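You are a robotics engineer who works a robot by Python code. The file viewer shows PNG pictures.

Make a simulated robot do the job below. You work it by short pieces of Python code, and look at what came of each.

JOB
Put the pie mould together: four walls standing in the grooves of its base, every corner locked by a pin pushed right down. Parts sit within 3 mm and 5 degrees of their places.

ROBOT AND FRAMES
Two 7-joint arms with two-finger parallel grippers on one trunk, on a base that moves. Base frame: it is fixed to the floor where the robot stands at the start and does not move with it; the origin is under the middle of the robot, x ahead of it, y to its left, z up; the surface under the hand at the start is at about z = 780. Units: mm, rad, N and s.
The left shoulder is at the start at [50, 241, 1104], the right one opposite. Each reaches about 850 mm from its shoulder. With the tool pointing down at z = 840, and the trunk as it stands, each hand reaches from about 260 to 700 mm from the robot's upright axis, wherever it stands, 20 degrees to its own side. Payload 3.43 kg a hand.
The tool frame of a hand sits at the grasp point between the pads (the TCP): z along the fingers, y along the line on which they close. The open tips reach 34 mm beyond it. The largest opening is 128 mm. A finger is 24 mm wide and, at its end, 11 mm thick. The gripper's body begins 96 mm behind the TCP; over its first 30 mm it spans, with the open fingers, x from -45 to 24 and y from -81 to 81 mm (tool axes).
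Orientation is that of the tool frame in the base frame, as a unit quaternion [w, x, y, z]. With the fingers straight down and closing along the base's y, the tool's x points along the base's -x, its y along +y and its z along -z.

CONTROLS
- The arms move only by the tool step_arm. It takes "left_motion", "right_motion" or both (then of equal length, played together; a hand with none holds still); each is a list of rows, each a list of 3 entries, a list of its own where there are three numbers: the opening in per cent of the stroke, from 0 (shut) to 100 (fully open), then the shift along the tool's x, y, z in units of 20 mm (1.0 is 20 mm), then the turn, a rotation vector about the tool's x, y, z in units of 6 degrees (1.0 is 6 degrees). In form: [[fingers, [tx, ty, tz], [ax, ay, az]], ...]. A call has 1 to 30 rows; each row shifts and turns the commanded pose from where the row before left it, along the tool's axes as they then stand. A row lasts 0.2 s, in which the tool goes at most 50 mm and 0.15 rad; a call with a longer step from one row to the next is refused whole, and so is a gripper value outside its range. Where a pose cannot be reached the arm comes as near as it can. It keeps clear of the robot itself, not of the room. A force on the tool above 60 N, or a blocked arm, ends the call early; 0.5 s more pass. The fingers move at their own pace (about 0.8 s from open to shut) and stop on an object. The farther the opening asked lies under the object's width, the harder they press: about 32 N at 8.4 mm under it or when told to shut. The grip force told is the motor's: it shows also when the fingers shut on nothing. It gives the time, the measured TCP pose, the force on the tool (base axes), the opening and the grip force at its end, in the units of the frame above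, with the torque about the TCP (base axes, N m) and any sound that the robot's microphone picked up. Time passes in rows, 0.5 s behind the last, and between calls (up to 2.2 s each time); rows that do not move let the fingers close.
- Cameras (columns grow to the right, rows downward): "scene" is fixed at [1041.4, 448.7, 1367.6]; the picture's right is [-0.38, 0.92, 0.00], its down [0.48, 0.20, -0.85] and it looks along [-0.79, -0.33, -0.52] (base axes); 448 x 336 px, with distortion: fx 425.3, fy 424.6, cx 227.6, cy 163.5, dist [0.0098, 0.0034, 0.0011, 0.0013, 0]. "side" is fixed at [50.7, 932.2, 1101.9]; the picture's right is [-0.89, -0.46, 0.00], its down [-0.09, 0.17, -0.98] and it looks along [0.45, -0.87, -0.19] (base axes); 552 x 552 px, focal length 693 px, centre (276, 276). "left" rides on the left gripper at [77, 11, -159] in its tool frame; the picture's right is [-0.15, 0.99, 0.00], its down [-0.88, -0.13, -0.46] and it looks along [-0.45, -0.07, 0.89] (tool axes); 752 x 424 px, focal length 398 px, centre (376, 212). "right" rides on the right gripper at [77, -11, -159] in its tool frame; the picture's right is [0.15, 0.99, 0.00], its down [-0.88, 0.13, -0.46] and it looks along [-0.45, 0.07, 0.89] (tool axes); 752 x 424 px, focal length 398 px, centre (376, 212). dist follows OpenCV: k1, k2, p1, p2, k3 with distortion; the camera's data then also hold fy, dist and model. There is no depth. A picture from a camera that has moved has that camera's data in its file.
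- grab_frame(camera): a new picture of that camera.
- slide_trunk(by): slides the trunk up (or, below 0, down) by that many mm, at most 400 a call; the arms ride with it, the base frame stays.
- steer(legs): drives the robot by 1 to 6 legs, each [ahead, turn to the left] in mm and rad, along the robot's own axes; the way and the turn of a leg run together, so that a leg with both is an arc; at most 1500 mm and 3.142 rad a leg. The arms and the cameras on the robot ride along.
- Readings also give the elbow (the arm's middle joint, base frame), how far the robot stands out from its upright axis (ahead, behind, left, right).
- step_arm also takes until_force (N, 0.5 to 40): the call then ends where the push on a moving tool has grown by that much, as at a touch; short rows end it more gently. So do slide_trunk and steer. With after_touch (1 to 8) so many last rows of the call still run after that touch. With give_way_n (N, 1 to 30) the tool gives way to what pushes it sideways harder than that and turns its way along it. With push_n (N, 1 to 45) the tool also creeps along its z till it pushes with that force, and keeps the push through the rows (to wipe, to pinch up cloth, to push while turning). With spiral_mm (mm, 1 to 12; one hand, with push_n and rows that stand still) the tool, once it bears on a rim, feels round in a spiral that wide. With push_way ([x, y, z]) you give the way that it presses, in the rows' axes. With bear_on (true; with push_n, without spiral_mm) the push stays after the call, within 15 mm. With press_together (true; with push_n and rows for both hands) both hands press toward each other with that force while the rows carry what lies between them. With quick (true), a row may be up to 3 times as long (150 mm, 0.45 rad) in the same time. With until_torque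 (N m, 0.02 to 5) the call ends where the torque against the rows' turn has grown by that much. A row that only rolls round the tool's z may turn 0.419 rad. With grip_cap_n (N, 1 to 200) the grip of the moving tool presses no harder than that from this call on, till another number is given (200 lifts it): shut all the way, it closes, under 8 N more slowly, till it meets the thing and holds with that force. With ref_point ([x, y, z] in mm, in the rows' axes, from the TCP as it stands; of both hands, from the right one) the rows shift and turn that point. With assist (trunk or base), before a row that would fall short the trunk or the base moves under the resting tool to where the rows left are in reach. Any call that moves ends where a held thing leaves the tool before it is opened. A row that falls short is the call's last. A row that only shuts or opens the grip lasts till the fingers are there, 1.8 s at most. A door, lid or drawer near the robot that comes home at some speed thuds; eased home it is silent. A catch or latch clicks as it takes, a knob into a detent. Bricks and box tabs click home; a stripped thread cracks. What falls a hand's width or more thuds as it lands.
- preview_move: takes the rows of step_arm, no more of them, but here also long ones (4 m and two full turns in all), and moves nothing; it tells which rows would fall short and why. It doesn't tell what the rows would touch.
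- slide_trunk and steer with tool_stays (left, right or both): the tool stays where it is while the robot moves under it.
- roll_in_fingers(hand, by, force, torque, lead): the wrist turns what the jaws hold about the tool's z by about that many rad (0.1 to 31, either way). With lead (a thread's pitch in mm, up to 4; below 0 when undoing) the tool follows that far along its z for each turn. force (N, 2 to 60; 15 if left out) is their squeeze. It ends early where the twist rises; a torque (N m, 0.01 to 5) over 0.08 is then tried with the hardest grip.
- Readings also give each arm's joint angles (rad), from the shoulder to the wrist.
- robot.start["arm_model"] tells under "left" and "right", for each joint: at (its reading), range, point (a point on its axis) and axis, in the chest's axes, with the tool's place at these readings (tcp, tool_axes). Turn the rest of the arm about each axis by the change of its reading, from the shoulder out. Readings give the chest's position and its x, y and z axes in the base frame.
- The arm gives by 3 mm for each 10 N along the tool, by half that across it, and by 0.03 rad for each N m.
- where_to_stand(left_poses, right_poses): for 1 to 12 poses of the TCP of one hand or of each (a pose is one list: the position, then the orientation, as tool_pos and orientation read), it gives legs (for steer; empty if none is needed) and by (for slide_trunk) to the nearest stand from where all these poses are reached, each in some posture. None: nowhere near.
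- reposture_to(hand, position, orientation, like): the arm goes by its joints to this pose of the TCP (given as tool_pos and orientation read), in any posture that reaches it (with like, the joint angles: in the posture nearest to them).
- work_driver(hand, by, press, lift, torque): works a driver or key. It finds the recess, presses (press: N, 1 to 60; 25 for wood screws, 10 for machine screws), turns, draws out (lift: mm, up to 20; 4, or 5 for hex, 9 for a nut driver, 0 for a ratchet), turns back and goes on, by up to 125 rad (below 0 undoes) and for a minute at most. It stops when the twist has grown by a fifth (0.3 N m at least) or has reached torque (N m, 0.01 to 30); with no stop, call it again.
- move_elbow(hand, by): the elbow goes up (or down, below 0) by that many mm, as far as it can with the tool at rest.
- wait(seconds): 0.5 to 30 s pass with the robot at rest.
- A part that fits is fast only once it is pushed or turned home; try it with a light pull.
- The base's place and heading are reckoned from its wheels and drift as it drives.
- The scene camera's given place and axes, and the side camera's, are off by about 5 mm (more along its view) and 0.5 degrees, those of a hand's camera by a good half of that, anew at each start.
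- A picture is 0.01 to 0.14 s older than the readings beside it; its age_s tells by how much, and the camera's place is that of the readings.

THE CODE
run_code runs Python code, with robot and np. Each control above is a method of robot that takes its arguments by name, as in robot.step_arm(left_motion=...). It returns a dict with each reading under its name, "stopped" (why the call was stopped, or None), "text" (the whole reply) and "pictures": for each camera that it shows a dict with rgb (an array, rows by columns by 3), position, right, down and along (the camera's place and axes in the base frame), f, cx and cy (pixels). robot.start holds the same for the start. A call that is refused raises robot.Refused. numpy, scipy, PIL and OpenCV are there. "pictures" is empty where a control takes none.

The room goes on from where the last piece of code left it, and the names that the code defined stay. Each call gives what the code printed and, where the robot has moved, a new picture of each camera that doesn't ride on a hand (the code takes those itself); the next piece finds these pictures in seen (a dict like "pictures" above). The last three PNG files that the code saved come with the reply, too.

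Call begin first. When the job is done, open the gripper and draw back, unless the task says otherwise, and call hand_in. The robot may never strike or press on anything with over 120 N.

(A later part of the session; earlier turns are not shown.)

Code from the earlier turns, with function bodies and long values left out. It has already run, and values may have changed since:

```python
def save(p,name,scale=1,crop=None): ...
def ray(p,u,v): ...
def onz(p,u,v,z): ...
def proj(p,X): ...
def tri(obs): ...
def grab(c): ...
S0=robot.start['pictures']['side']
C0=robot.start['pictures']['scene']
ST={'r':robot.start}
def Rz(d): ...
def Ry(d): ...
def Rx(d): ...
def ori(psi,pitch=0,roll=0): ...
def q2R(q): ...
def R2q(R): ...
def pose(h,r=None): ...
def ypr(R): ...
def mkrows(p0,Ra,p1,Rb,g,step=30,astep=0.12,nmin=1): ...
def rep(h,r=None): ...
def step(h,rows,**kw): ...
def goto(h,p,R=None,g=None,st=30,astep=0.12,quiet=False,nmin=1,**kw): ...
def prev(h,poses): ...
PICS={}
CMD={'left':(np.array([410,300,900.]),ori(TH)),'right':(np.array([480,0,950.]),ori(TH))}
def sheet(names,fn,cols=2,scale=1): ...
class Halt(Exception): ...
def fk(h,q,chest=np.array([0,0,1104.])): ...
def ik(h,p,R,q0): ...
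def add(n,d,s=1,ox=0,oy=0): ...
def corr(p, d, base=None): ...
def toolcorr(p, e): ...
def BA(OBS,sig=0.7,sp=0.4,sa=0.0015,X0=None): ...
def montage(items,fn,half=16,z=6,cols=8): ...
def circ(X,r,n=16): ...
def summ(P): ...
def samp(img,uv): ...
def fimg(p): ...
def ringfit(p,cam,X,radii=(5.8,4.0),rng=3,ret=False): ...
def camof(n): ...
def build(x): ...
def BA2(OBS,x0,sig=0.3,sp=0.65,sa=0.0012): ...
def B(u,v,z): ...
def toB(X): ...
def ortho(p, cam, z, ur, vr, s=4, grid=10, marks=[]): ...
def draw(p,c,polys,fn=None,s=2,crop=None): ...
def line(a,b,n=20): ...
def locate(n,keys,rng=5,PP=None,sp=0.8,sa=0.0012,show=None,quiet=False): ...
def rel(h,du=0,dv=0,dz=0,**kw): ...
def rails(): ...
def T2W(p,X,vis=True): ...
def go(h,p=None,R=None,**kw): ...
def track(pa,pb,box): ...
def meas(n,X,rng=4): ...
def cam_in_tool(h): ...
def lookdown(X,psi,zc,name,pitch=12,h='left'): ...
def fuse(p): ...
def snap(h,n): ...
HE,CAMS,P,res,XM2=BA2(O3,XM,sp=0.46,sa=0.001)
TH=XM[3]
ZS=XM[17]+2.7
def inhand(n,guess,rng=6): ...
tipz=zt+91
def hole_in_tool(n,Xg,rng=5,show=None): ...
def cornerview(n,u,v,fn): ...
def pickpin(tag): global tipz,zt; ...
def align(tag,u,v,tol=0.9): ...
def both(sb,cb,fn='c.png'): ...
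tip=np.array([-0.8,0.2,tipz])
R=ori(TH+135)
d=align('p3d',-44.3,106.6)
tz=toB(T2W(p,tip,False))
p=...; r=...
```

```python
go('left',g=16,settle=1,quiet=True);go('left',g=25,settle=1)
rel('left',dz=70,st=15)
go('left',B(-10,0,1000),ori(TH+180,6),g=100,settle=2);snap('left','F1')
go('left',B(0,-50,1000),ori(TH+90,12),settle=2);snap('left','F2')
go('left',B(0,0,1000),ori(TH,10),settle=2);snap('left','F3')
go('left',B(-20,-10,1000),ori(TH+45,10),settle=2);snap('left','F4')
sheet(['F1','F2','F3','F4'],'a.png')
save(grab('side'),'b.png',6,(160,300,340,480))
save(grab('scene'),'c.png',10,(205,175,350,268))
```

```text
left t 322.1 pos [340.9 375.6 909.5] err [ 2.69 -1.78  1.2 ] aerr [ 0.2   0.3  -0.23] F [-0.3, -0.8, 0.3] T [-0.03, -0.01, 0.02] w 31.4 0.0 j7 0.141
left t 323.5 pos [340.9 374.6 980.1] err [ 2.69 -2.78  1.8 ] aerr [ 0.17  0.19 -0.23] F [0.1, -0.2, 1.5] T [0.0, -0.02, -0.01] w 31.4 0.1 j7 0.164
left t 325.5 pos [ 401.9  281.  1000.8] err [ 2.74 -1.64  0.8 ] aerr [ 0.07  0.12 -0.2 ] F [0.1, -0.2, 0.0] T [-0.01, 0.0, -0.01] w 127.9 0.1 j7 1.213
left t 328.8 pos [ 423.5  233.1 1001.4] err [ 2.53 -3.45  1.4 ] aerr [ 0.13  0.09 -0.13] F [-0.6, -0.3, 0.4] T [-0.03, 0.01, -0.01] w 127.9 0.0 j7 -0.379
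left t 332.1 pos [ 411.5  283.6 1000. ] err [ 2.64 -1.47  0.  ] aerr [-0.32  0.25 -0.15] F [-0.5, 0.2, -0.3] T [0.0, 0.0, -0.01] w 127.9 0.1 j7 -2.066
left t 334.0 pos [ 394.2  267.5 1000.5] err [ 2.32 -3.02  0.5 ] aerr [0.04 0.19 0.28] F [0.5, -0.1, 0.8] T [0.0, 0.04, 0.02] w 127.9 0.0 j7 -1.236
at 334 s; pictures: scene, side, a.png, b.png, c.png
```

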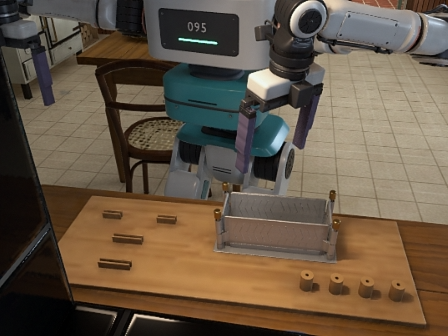

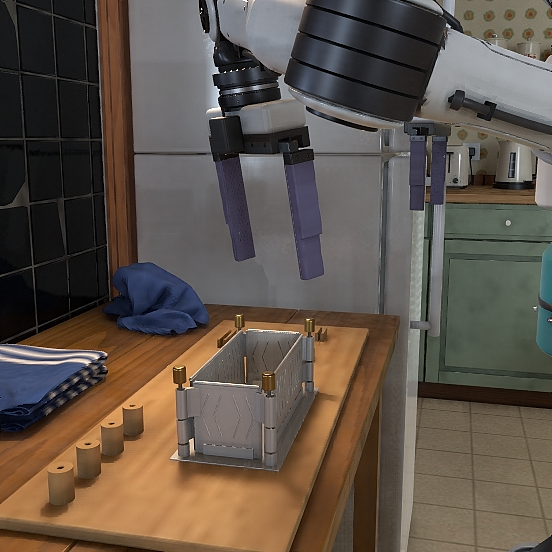

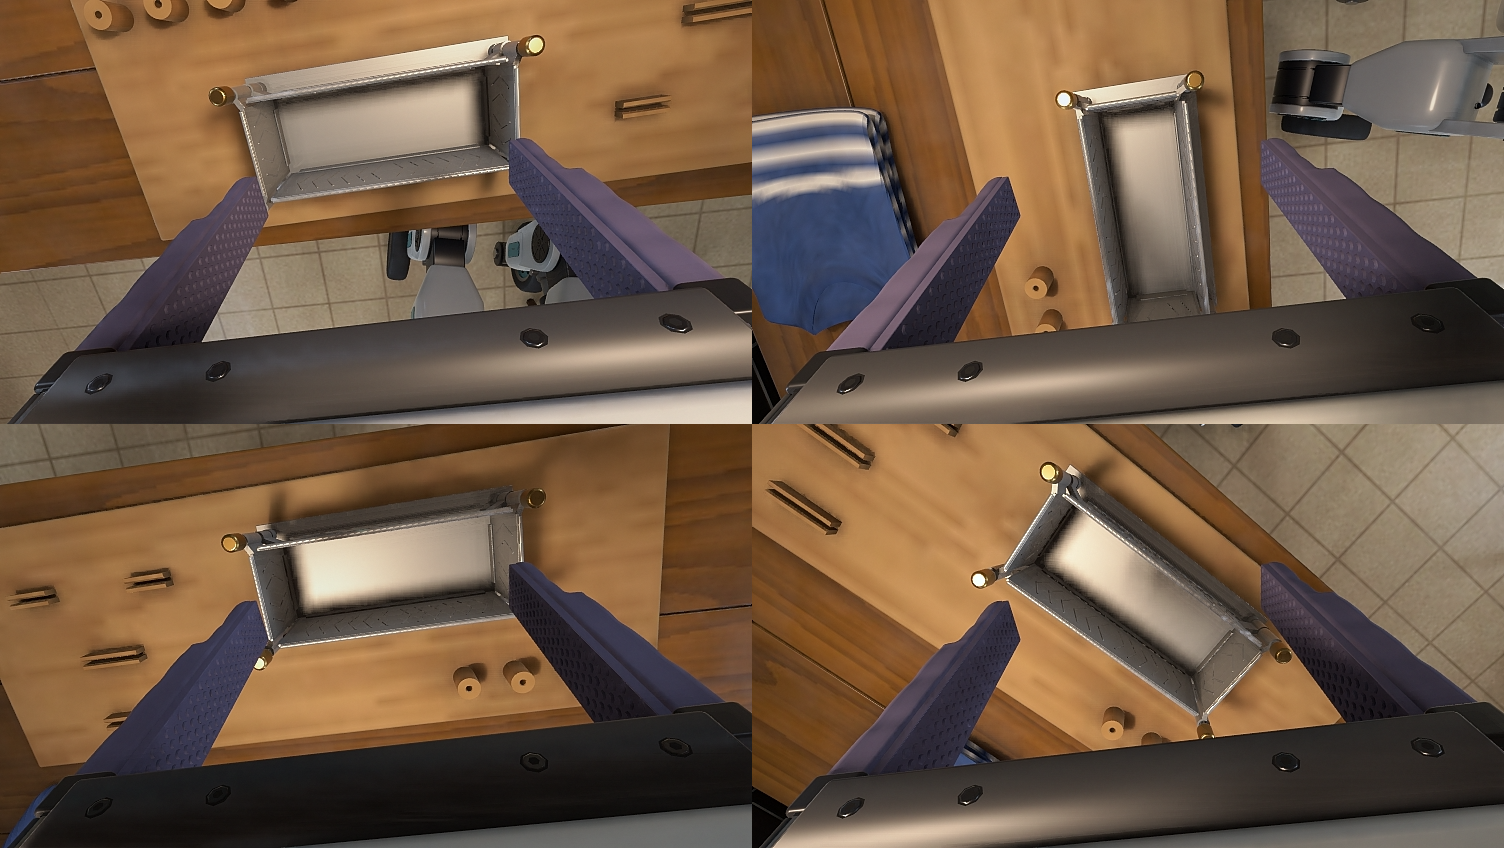

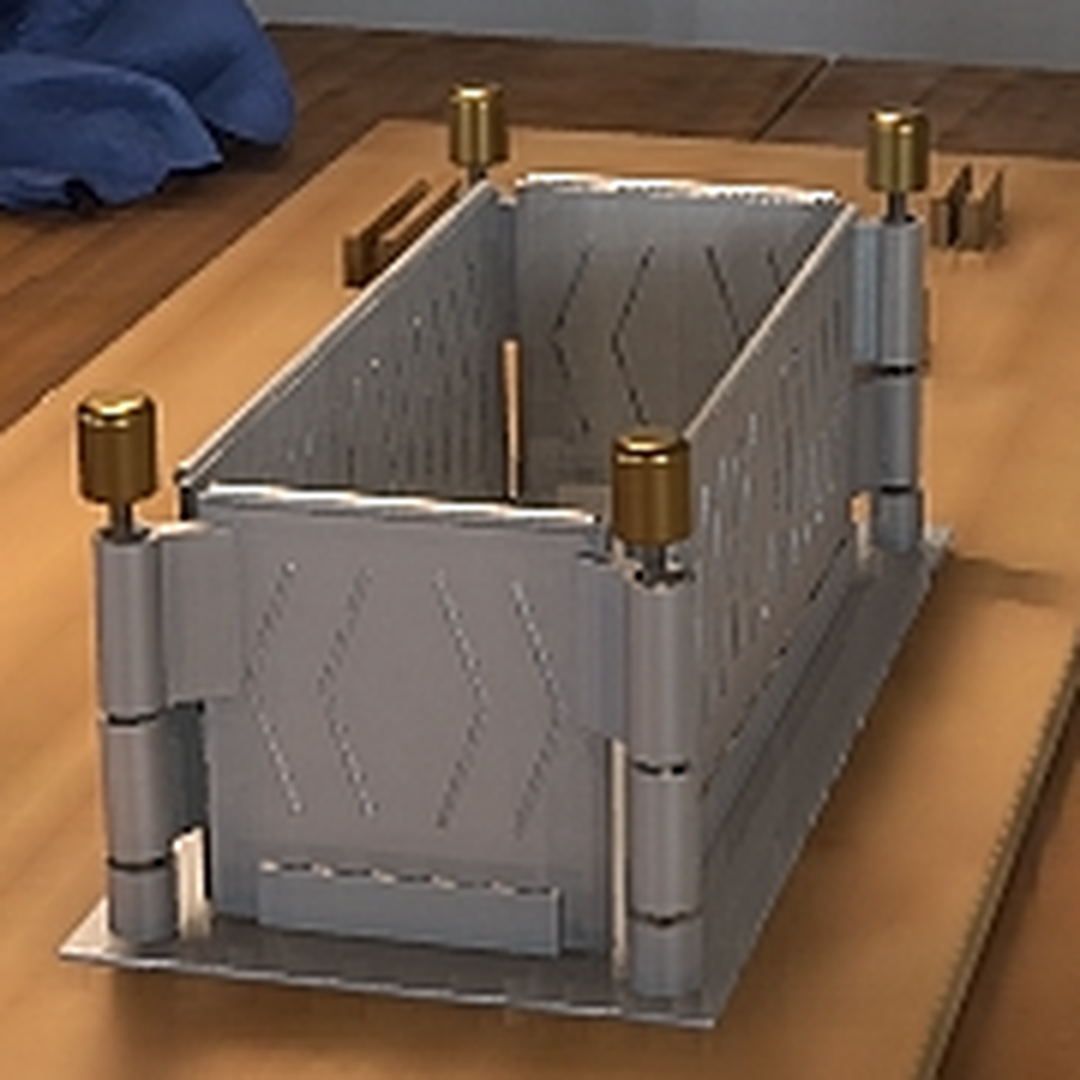

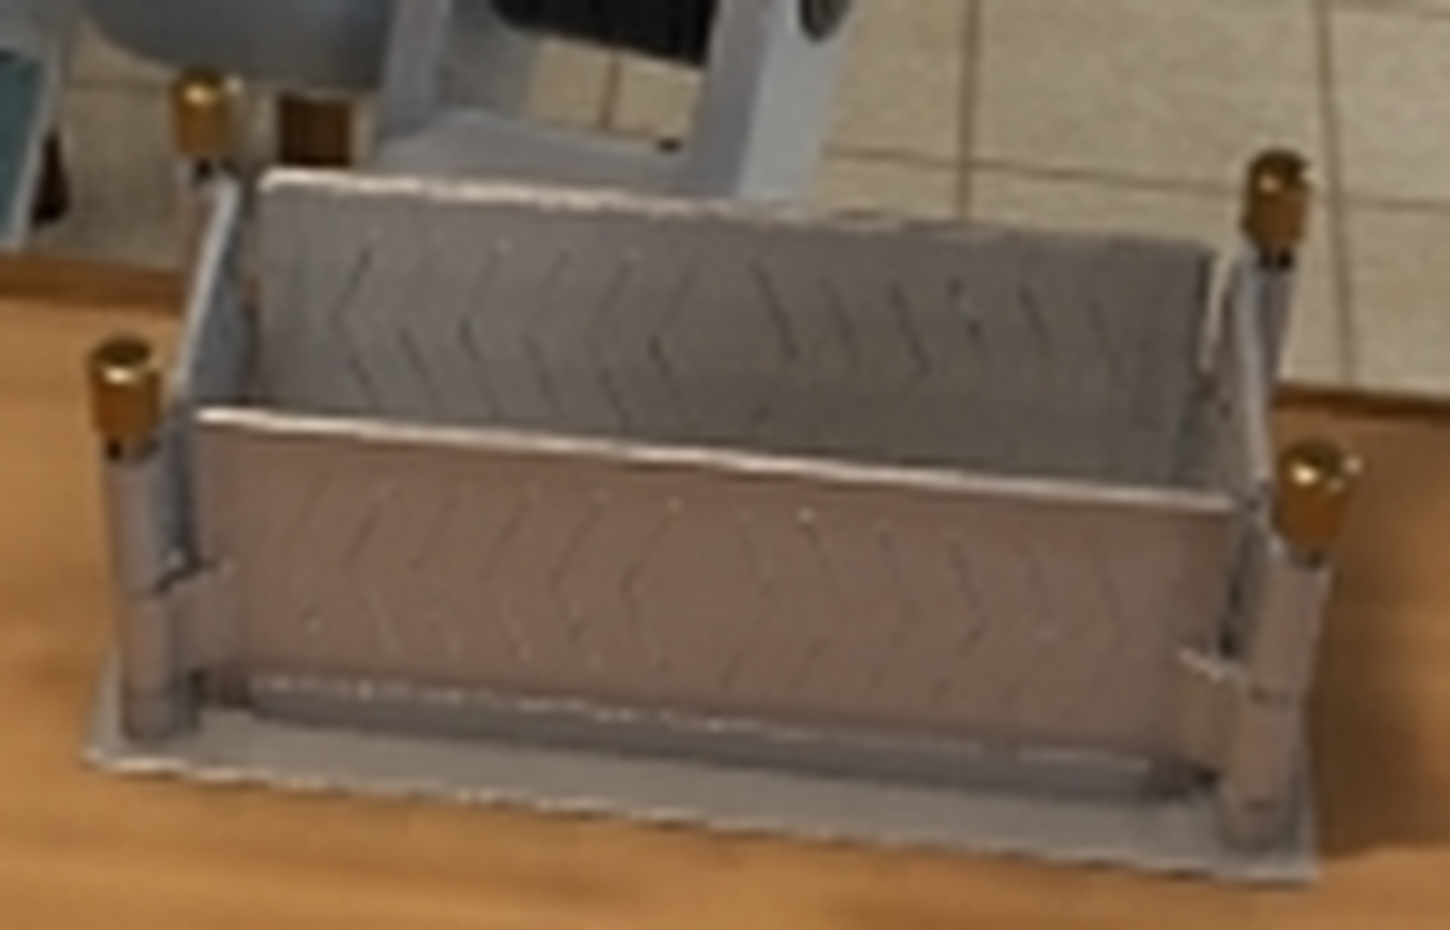

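```python
ob={'fn':{'F1':(535,45),'F2':(313,99),'F4':(227,156)},'fp':{'F1':(218,97),'F4':(454,313)},'nn':{'F2':(443,80),'F3':(231,119),'F4':(296,47)},'np':{'F3':(536,73),'F4':(532,232)}}
for n in('F1','F2','F3','F4'):CAMS[n]=camof(n)
for k,o in ob.items():
    X,_=tri([(CAMS[n],*uv) for n,uv in o.items()])
    if k!='fp':
        o2=[(CAMS[n],*ringfit(PICS[n],CAMS[n],onz(CAMS[n],*uv,890.5),(4.3,),1.5)[0]) for n,uv in o.items()];X,rs=tri(o2)
    print(k,toB(X),[toB(onz(CAMS[n],*uv,890.5))[:2] for n,uv in o.items()])
mk=[(a*37,b*95) for a in(1,-1) for b in(1,-1)]+[(a*35,b*97) for a in(1,-1) for b in(1,-1)]+[(0,97),(0,-97),(37,0),(-37,0)]
save(np.vstack([ortho(PICS[n],CAMS[n],874.3,(-60,60),(-125,125),6,marks=mk) for n in('F1','F3')]),'a.png')
```

```text
fn [  46.98 -108.18  889.16] [array([  47.19, -107.58]), array([  46.21, -108.4 ]), array([  46.07, -107.09])]
fp [ 46.93 107.23 885.01] [array([ 47.04, 105.15]), array([ 44.89, 104.15])]
nn [ -44.01 -107.14  889.35] [array([ -43.83, -107.39]), array([ -44.41, -105.69]), array([ -44.75, -106.97])]
np [-42.98 103.35 895.81] [array([-43.31, 104.24]), array([-43.14, 105.59])]
at 334 s; pictures: a.png
```

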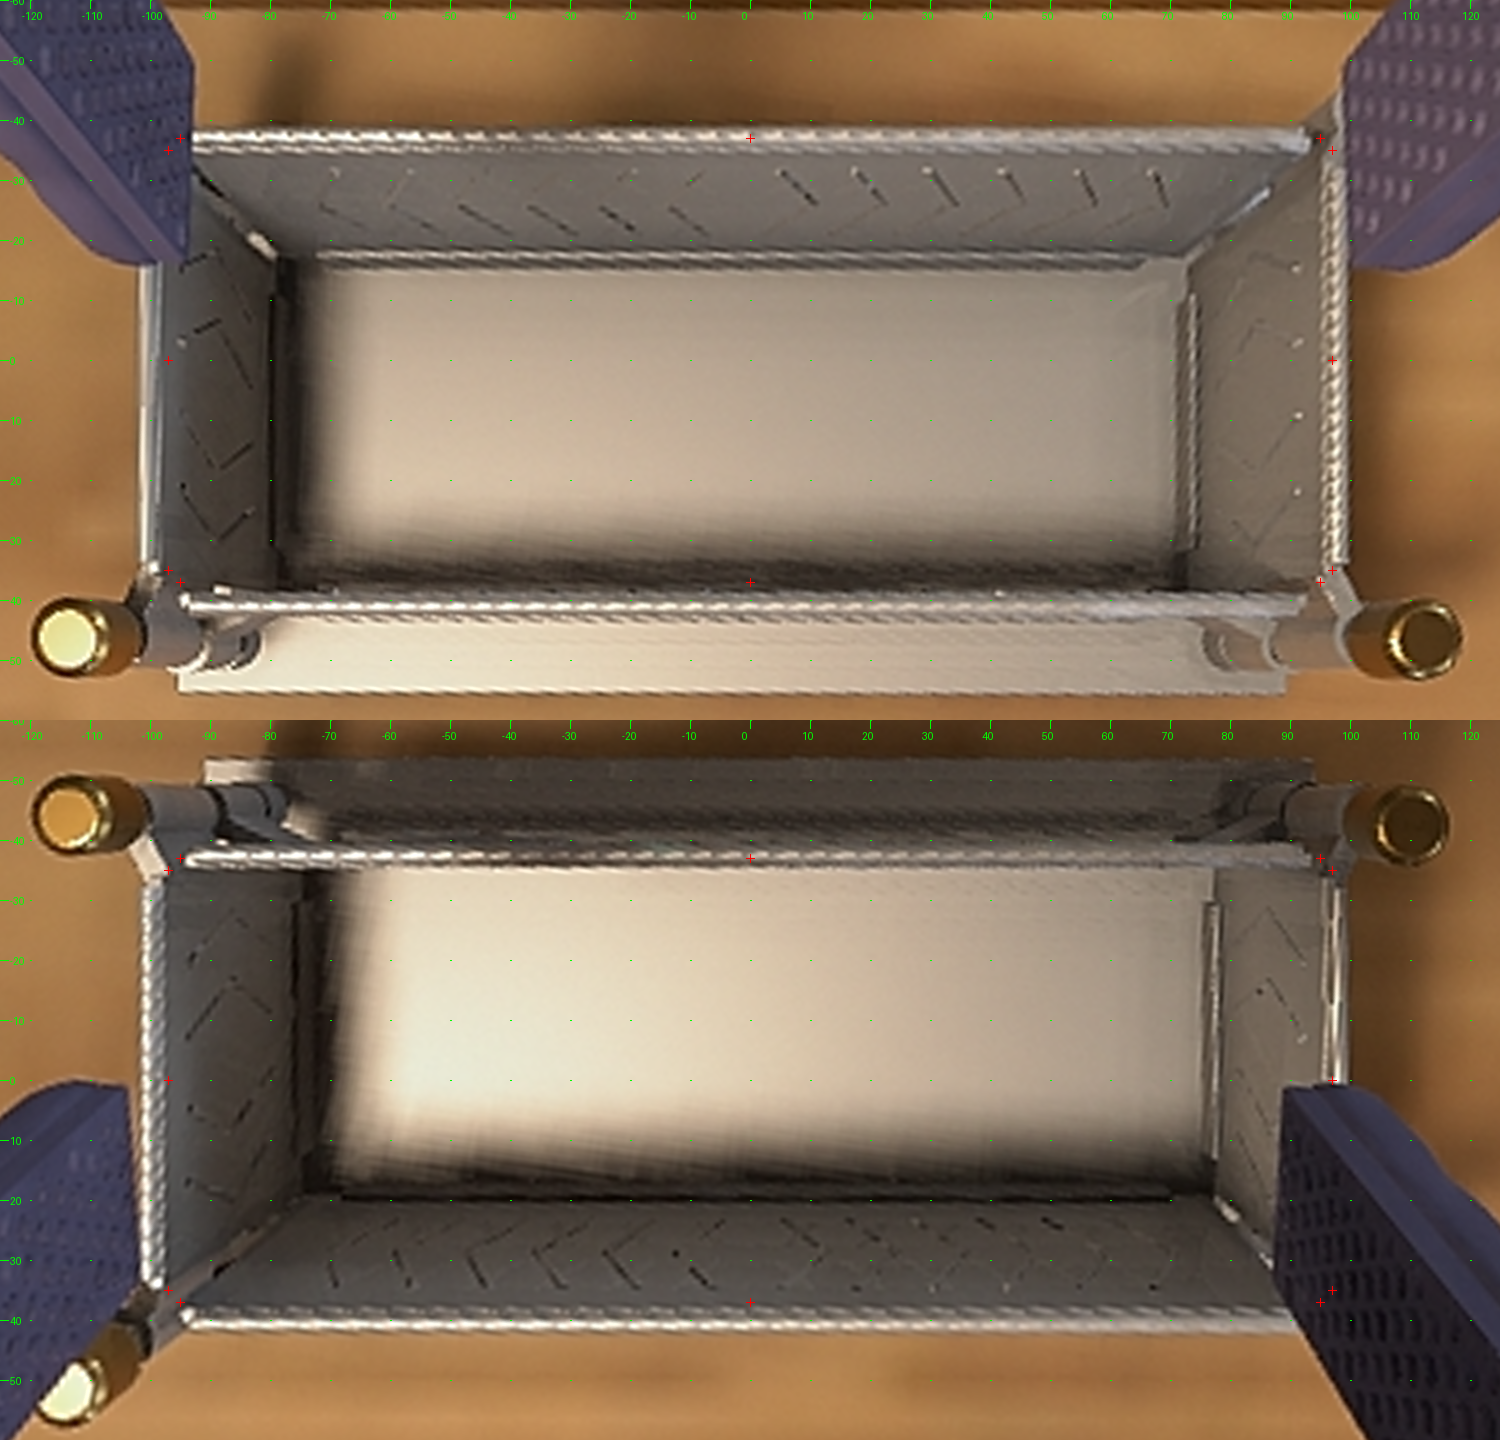

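```python
CMD['left']=(CMD['left'][0]+[2.5,-2.3,0.7],CMD['left'][1])
go('left',B(37,0,945),ori(TH+90),g=25,settle=1)
go('left',B(37,0,885),st=12,settle=2)
p=snap('left','G1');print(toB(p['tp']))
e=toB(p['tp'])[0]-36.7
if abs(e)>0.7: rel('left',du=-0.8*e,settle=2)
go('left',g=10,settle=1);go('left',g=6,settle=1);go('left',g=3,settle=2)
p=snap('left','G2');print(toB(p['tp']))
save(grab('side'),'b.png',6,(160,300,340,480))
go('left',g=8,settle=1,quiet=True);go('left',g=25,settle=1)
rel('left',dz=60,st=15)
save(grab('side'),'c.png',6,(160,300,340,480))
```

```text
left t 335.8 pos [446.7 294.2 944. ] err [ 1.94  0.18 -1.  ] aerr [-0.09  0.07 -0.04] F [0.6, 0.0, 0.4] T [-0.01, 0.01, -0.01] w 31.8 0.1 j7 -0.531
left t 337.3 pos [444.9 294.1 886.3] err [0.14 0.08 1.3 ] aerr [ 0.   0.  -0.2] F [0.5, 0.7, 0.6] T [-0.03, -0.01, 0.01] w 31.8 0.1 j7 -0.522
[ 37.64  -0.23 885.82]
left t 338.0 pos [444.3 295.  885.5] err [0.27 1.16 0.5 ] aerr [-0.09  0.07 -0.2 ] F [0.0, 0.4, -0.3] T [0.01, 0.01, 0.0] w 31.8 0.0 j7 -0.52
left t 339.0 pos [444.3 295.  885.6] err [0.27 1.16 0.6 ] aerr [-0.09  0.07 -0.2 ] F [-0.4, 0.2, -0.3] T [-0.01, 0.0, 0.01] w 12.6 0.1 j7 -0.52
left t 340.4 pos [444.3 295.  885.6] err [0.27 1.16 0.6 ] aerr [-0.09  0.07 -0.2 ] F [-0.7, -0.4, -0.2] T [0.0, 0.01, 0.02] w 7.8 0.1 j7 -0.52
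left t 341.8 pos [444.3 295.  885.6] err [0.27 1.16 0.6 ] aerr [-0.09  0.07 -0.2 ] F [0.1, 0.1, -0.4] T [0.04, -0.02, 0.03] w 3.1 0.2 j7 -0.52
[ 35.96   0.12 885.82]
left t 343.8 pos [444.3 295.  885.6] err [0.27 1.16 0.6 ] aerr [-0.09  0.07 -0.2 ] F [0.3, -0.2, 0.2] T [0.02, 0.0, -0.01] w 32.0 0.0 j7 -0.52
left t 345.1 pos [444.5 295.1 946.4] err [0.47 1.26 1.4 ] aerr [-0.09  0.07 -0.2 ] F [-0.3, -0.9, -0.8] T [0.0, -0.01, 0.01] w 32.0 0.0 j7 -0.529
at 345 s; pictures: scene, side, b.png, c.png
```

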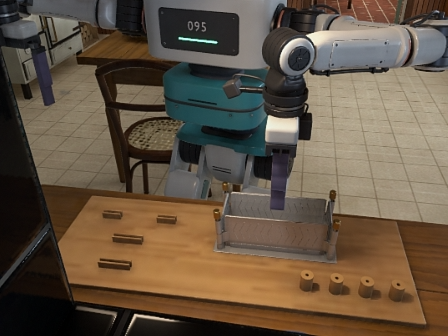

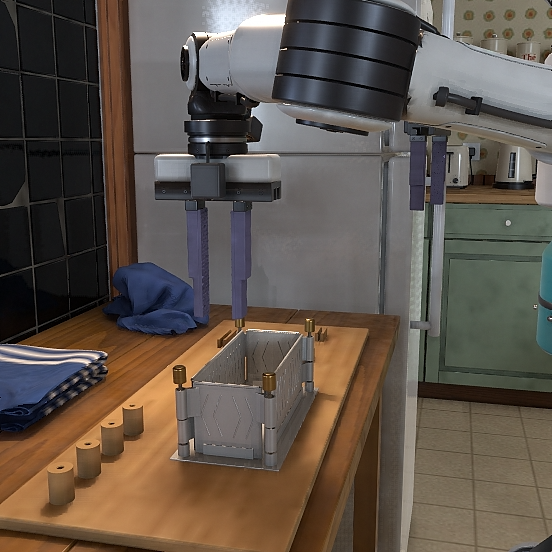

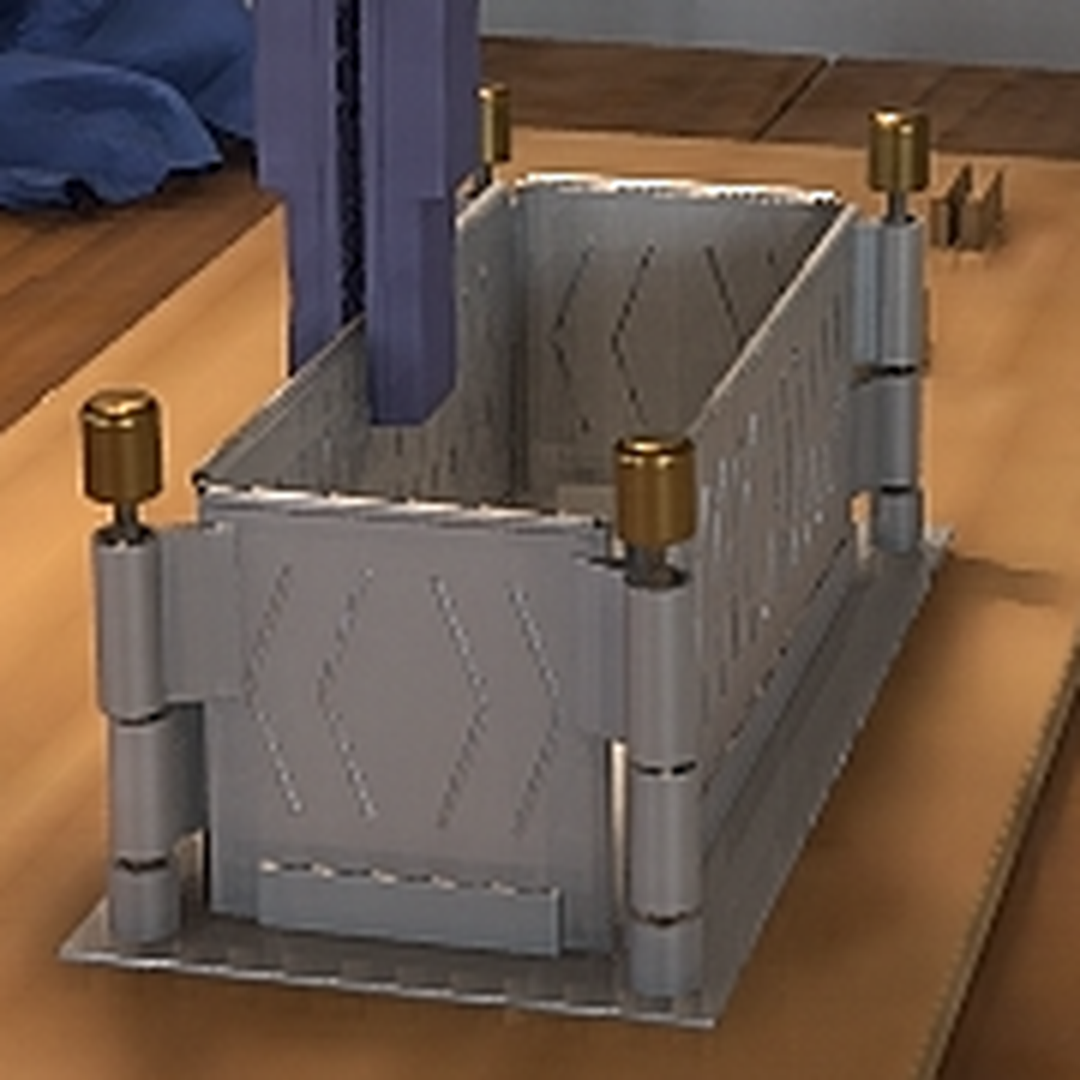

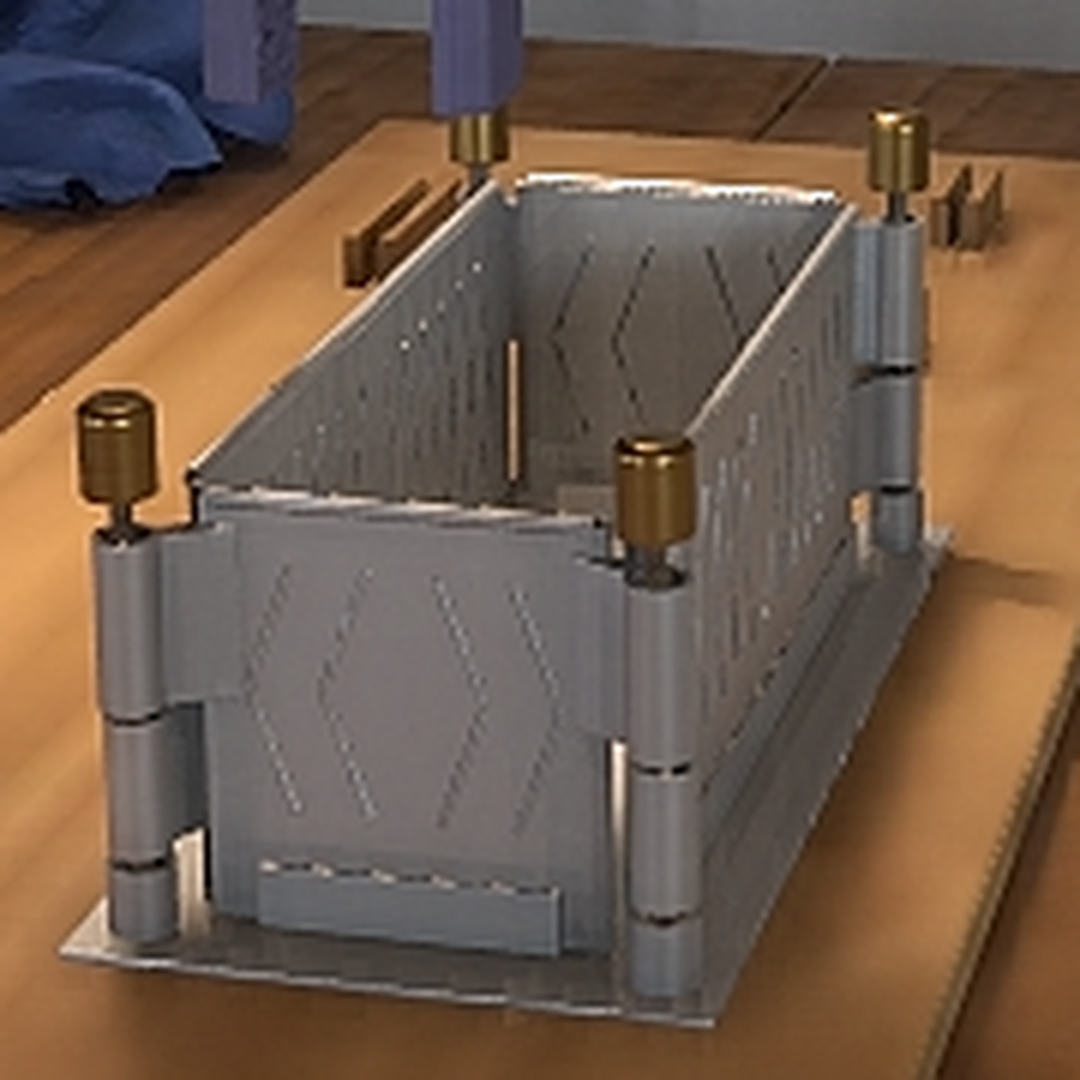

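```python
go('left',B(0,-96.7,950),ori(TH+180),g=25,settle=1)
go('left',B(0,-96.7,885),st=12,settle=2)
p=snap('left','G3');print(toB(p['tp']))
e=toB(p['tp'])[1]+96.6
if abs(e)>0.7: rel('left',dv=-0.8*e,settle=2)
go('left',g=10,settle=1,quiet=True);go('left',g=6,settle=1,quiet=True);go('left',g=3,settle=2)
p=snap('left','G4');print(toB(p['tp']))
go('left',g=8,settle=1,quiet=True);go('left',g=25,settle=1)
rel('left',dz=70,st=15)
go('left',B(-10,0,1000),ori(TH+180,6),g=100,settle=2);snap('left','F5')
go('left',B(0,0,1000),ori(TH,10),settle=2);snap('left','F6')
save(np.vstack([ortho(PICS[n],camof(n),874.3,(-60,60),(-125,125),6,marks=mk) for n in('F5','F6')]),'a.png')
save(grab('side'),'b.png',6,(160,300,340,480))
```

```text
left t 348.3 pos [432.7 191.6 949.3] err [ 0.43  0.36 -0.7 ] aerr [ 0.01 -0.11 -0.12] F [0.1, 0.4, 0.5] T [0.0, -0.01, -0.02] w 32.0 0.0 j7 1.318
left t 350.0 pos [432.6 189.6 885.4] err [ 0.33 -1.64  0.4 ] aerr [-0.1  -0.13 -0.23] F [-0.1, -0.9, 0.3] T [0.02, 0.01, 0.02] w 32.0 0.0 j7 1.337
[  0.56 -97.24 885.49]
left t 353.2 pos [432.6 189.6 885.4] err [ 0.33 -1.64  0.4 ] aerr [-0.1  -0.13 -0.23] F [0.2, -0.5, 0.1] T [0.02, 0.01, 0.0] w 4.3 0.1 j7 1.337
[  0.56 -97.24 885.44]
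left t 355.1 pos [432.6 189.6 885.4] err [ 0.33 -1.64  0.4 ] aerr [-0.1  -0.13 -0.23] F [-0.7, 0.6, -0.5] T [-0.03, -0.03, 0.0] w 32.5 0.0 j7 1.337
left t 356.5 pos [430.6 191.4 954.4] err [-1.67  0.16 -0.6 ] aerr [-0.1  -0.13 -0.23] F [0.2, 0.1, 0.4] T [0.01, 0.03, 0.02] w 32.5 0.0 j7 1.314
left t 358.2 pos [ 398.9  282.3 1000.6] err [-0.26 -0.34  0.6 ] aerr [-0.12 -0.25 -0.21] F [-0.7, 0.4, 0.4] T [0.0, 0.0, -0.01] w 128.2 0.0 j7 1.192
left t 364.2 pos [ 408.6  284.7 1001.2] err [-0.26 -0.37  1.2 ] aerr [-0.31  0.13 -0.27] F [0.5, 0.1, -0.4] T [-0.02, 0.0, -0.02] w 128.2 0.1 j7 -2.065
at 364 s; pictures: scene, side, a.png, b.png
```

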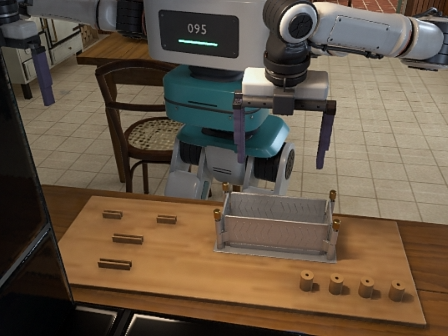

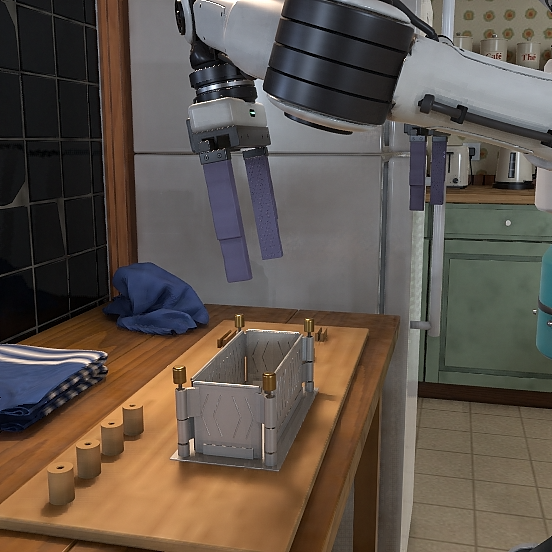

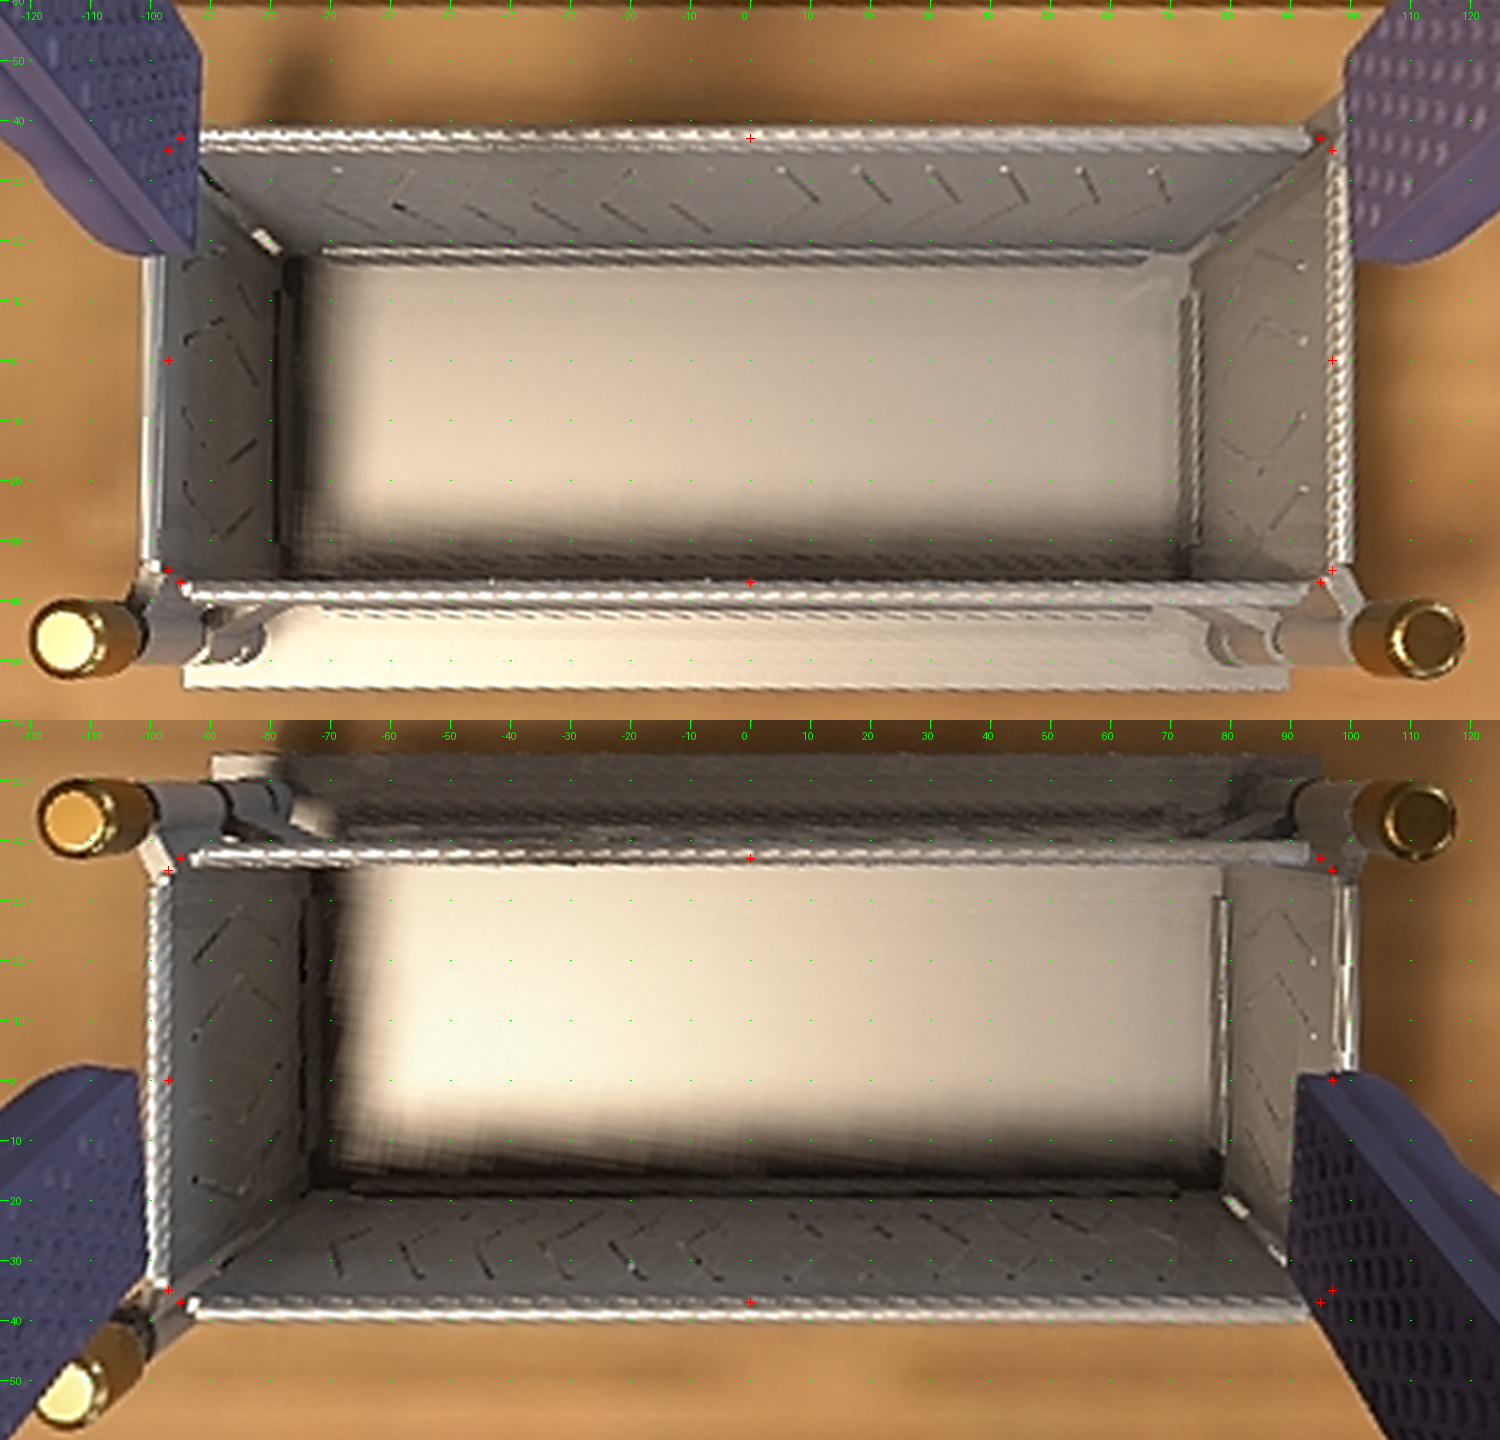

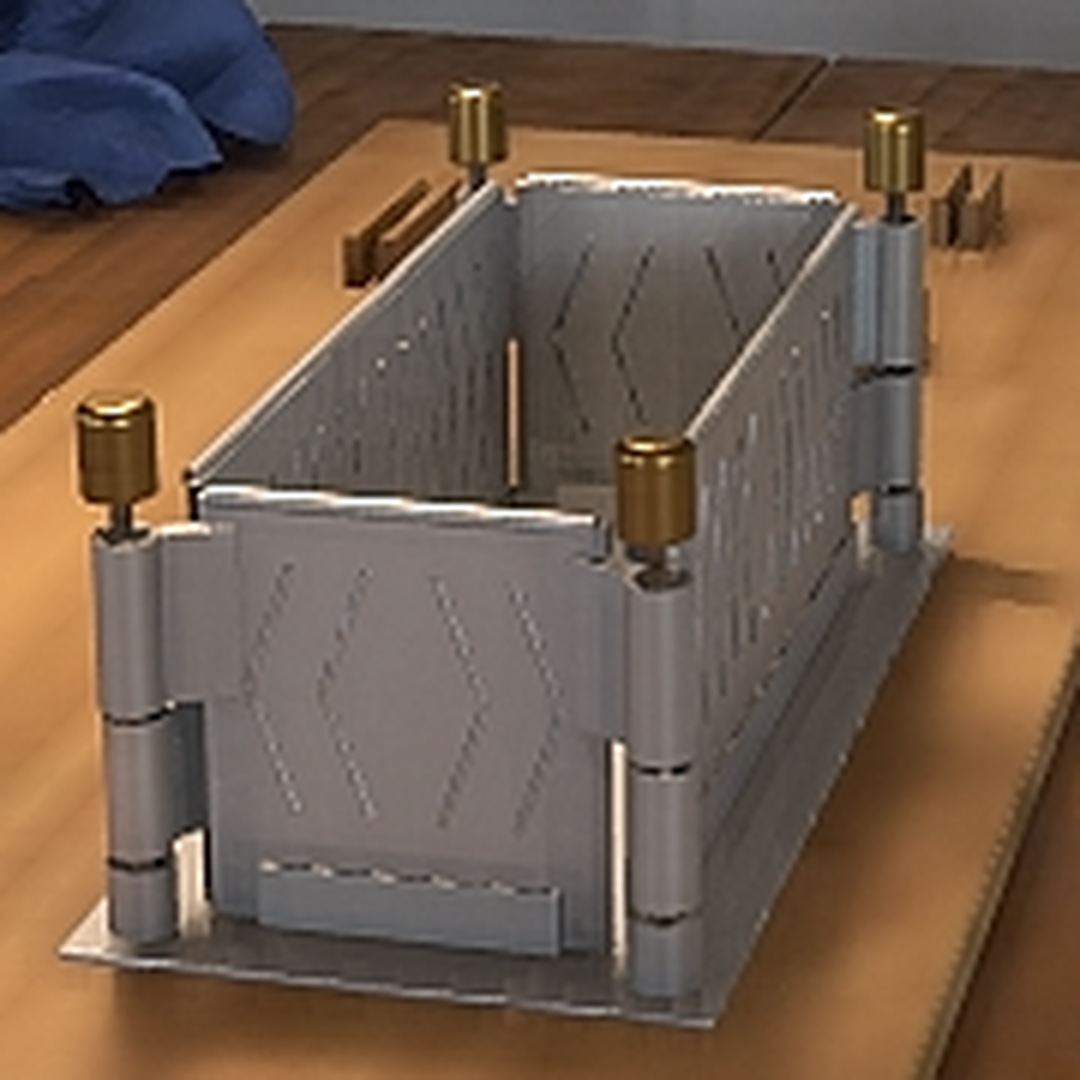

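```python
Sa=grab('side')
go('left',[360,400,1080],ori(30),g=100,settle=1)
r=robot.wait(seconds=5);ST['r']=r
Sb=grab('side');Cb=grab('scene')
print('pins',[track(Sa,Sb,b) for b in[(170,362,190,390),(259,369,279,395),(232,311,247,330),(301,315,317,335)]])
print('base',track(S0,Sb,(165,450,185,468)),track(C0,Cb,(208,246,228,258)))
save(Sb,'a.png',4,(30,280,350,520));save(Cb,'b.png',4,(50,170,430,320))
```

```text
left t 365.7 pos [ 361.8  400.2 1080.2] err [1.8 0.2 0.2] aerr [-0.33 -0.09 -0.09] F [0.1, -0.2, -0.6] T [0.01, -0.01, -0.04] w 128.2 0.0 j7 -2.04
pins [array([-0.01,  0.01], dtype=float32), array([-0.02, -0.05], dtype=float32), array([-0.01,  0.03], dtype=float32), array([ 0.01, -0.01], dtype=float32)]
base [-0.04  0.06] [0.45 0.09]
at 371 s; pictures: scene, side, a.png, b.png
```

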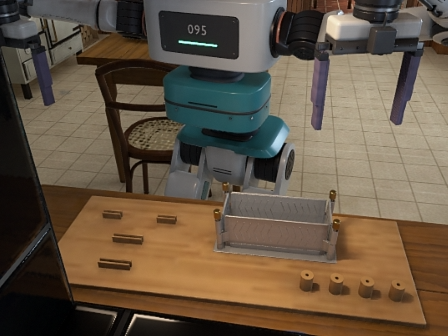

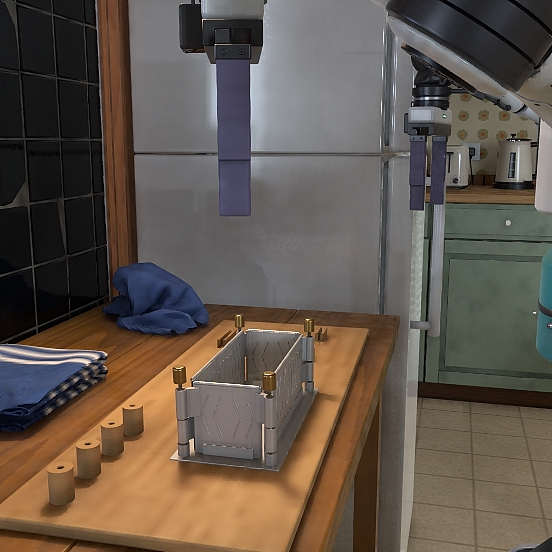

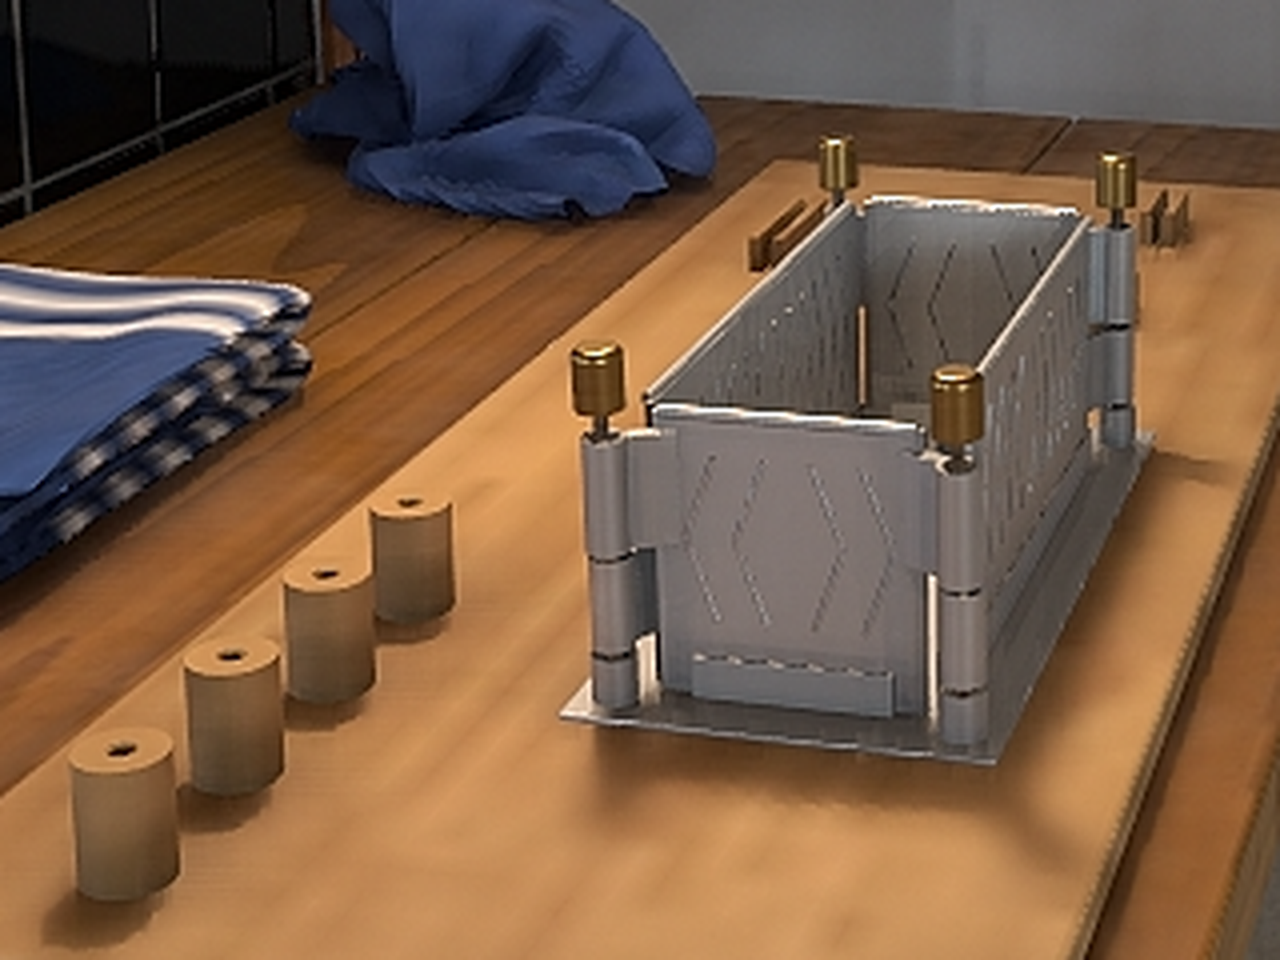

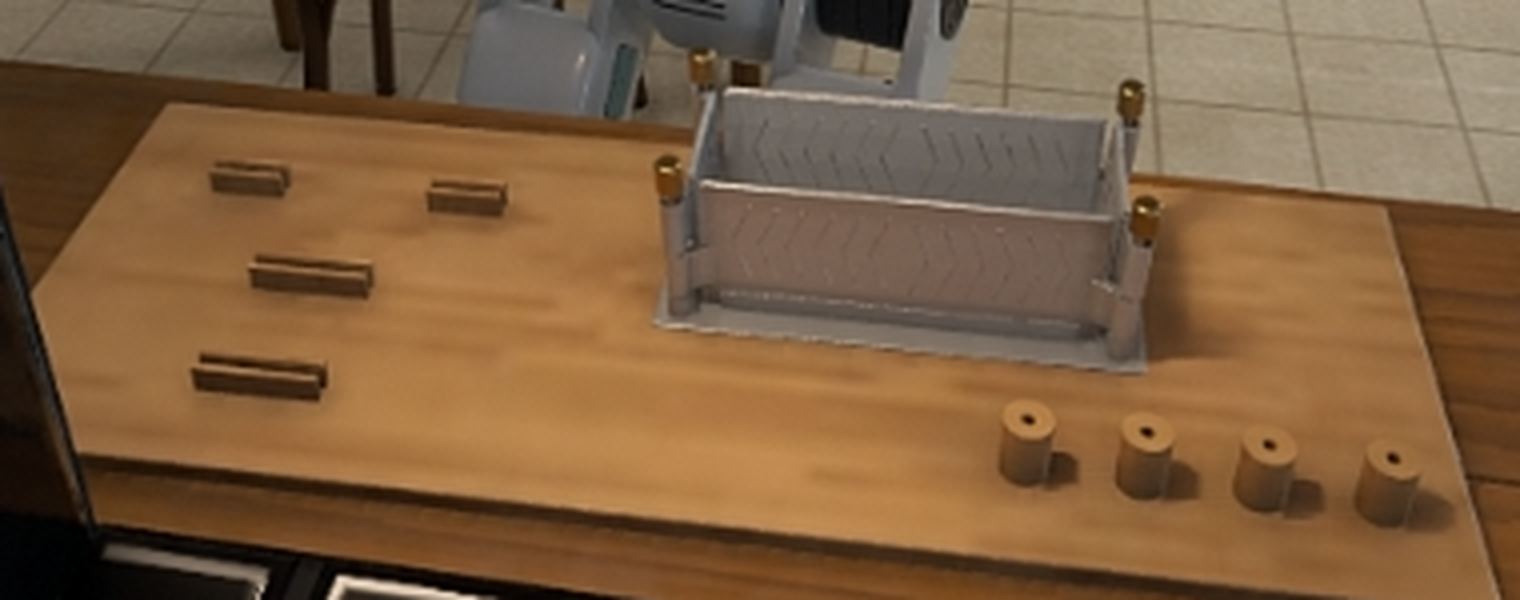

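Request:
hand_in()

```text
Handed in.
```

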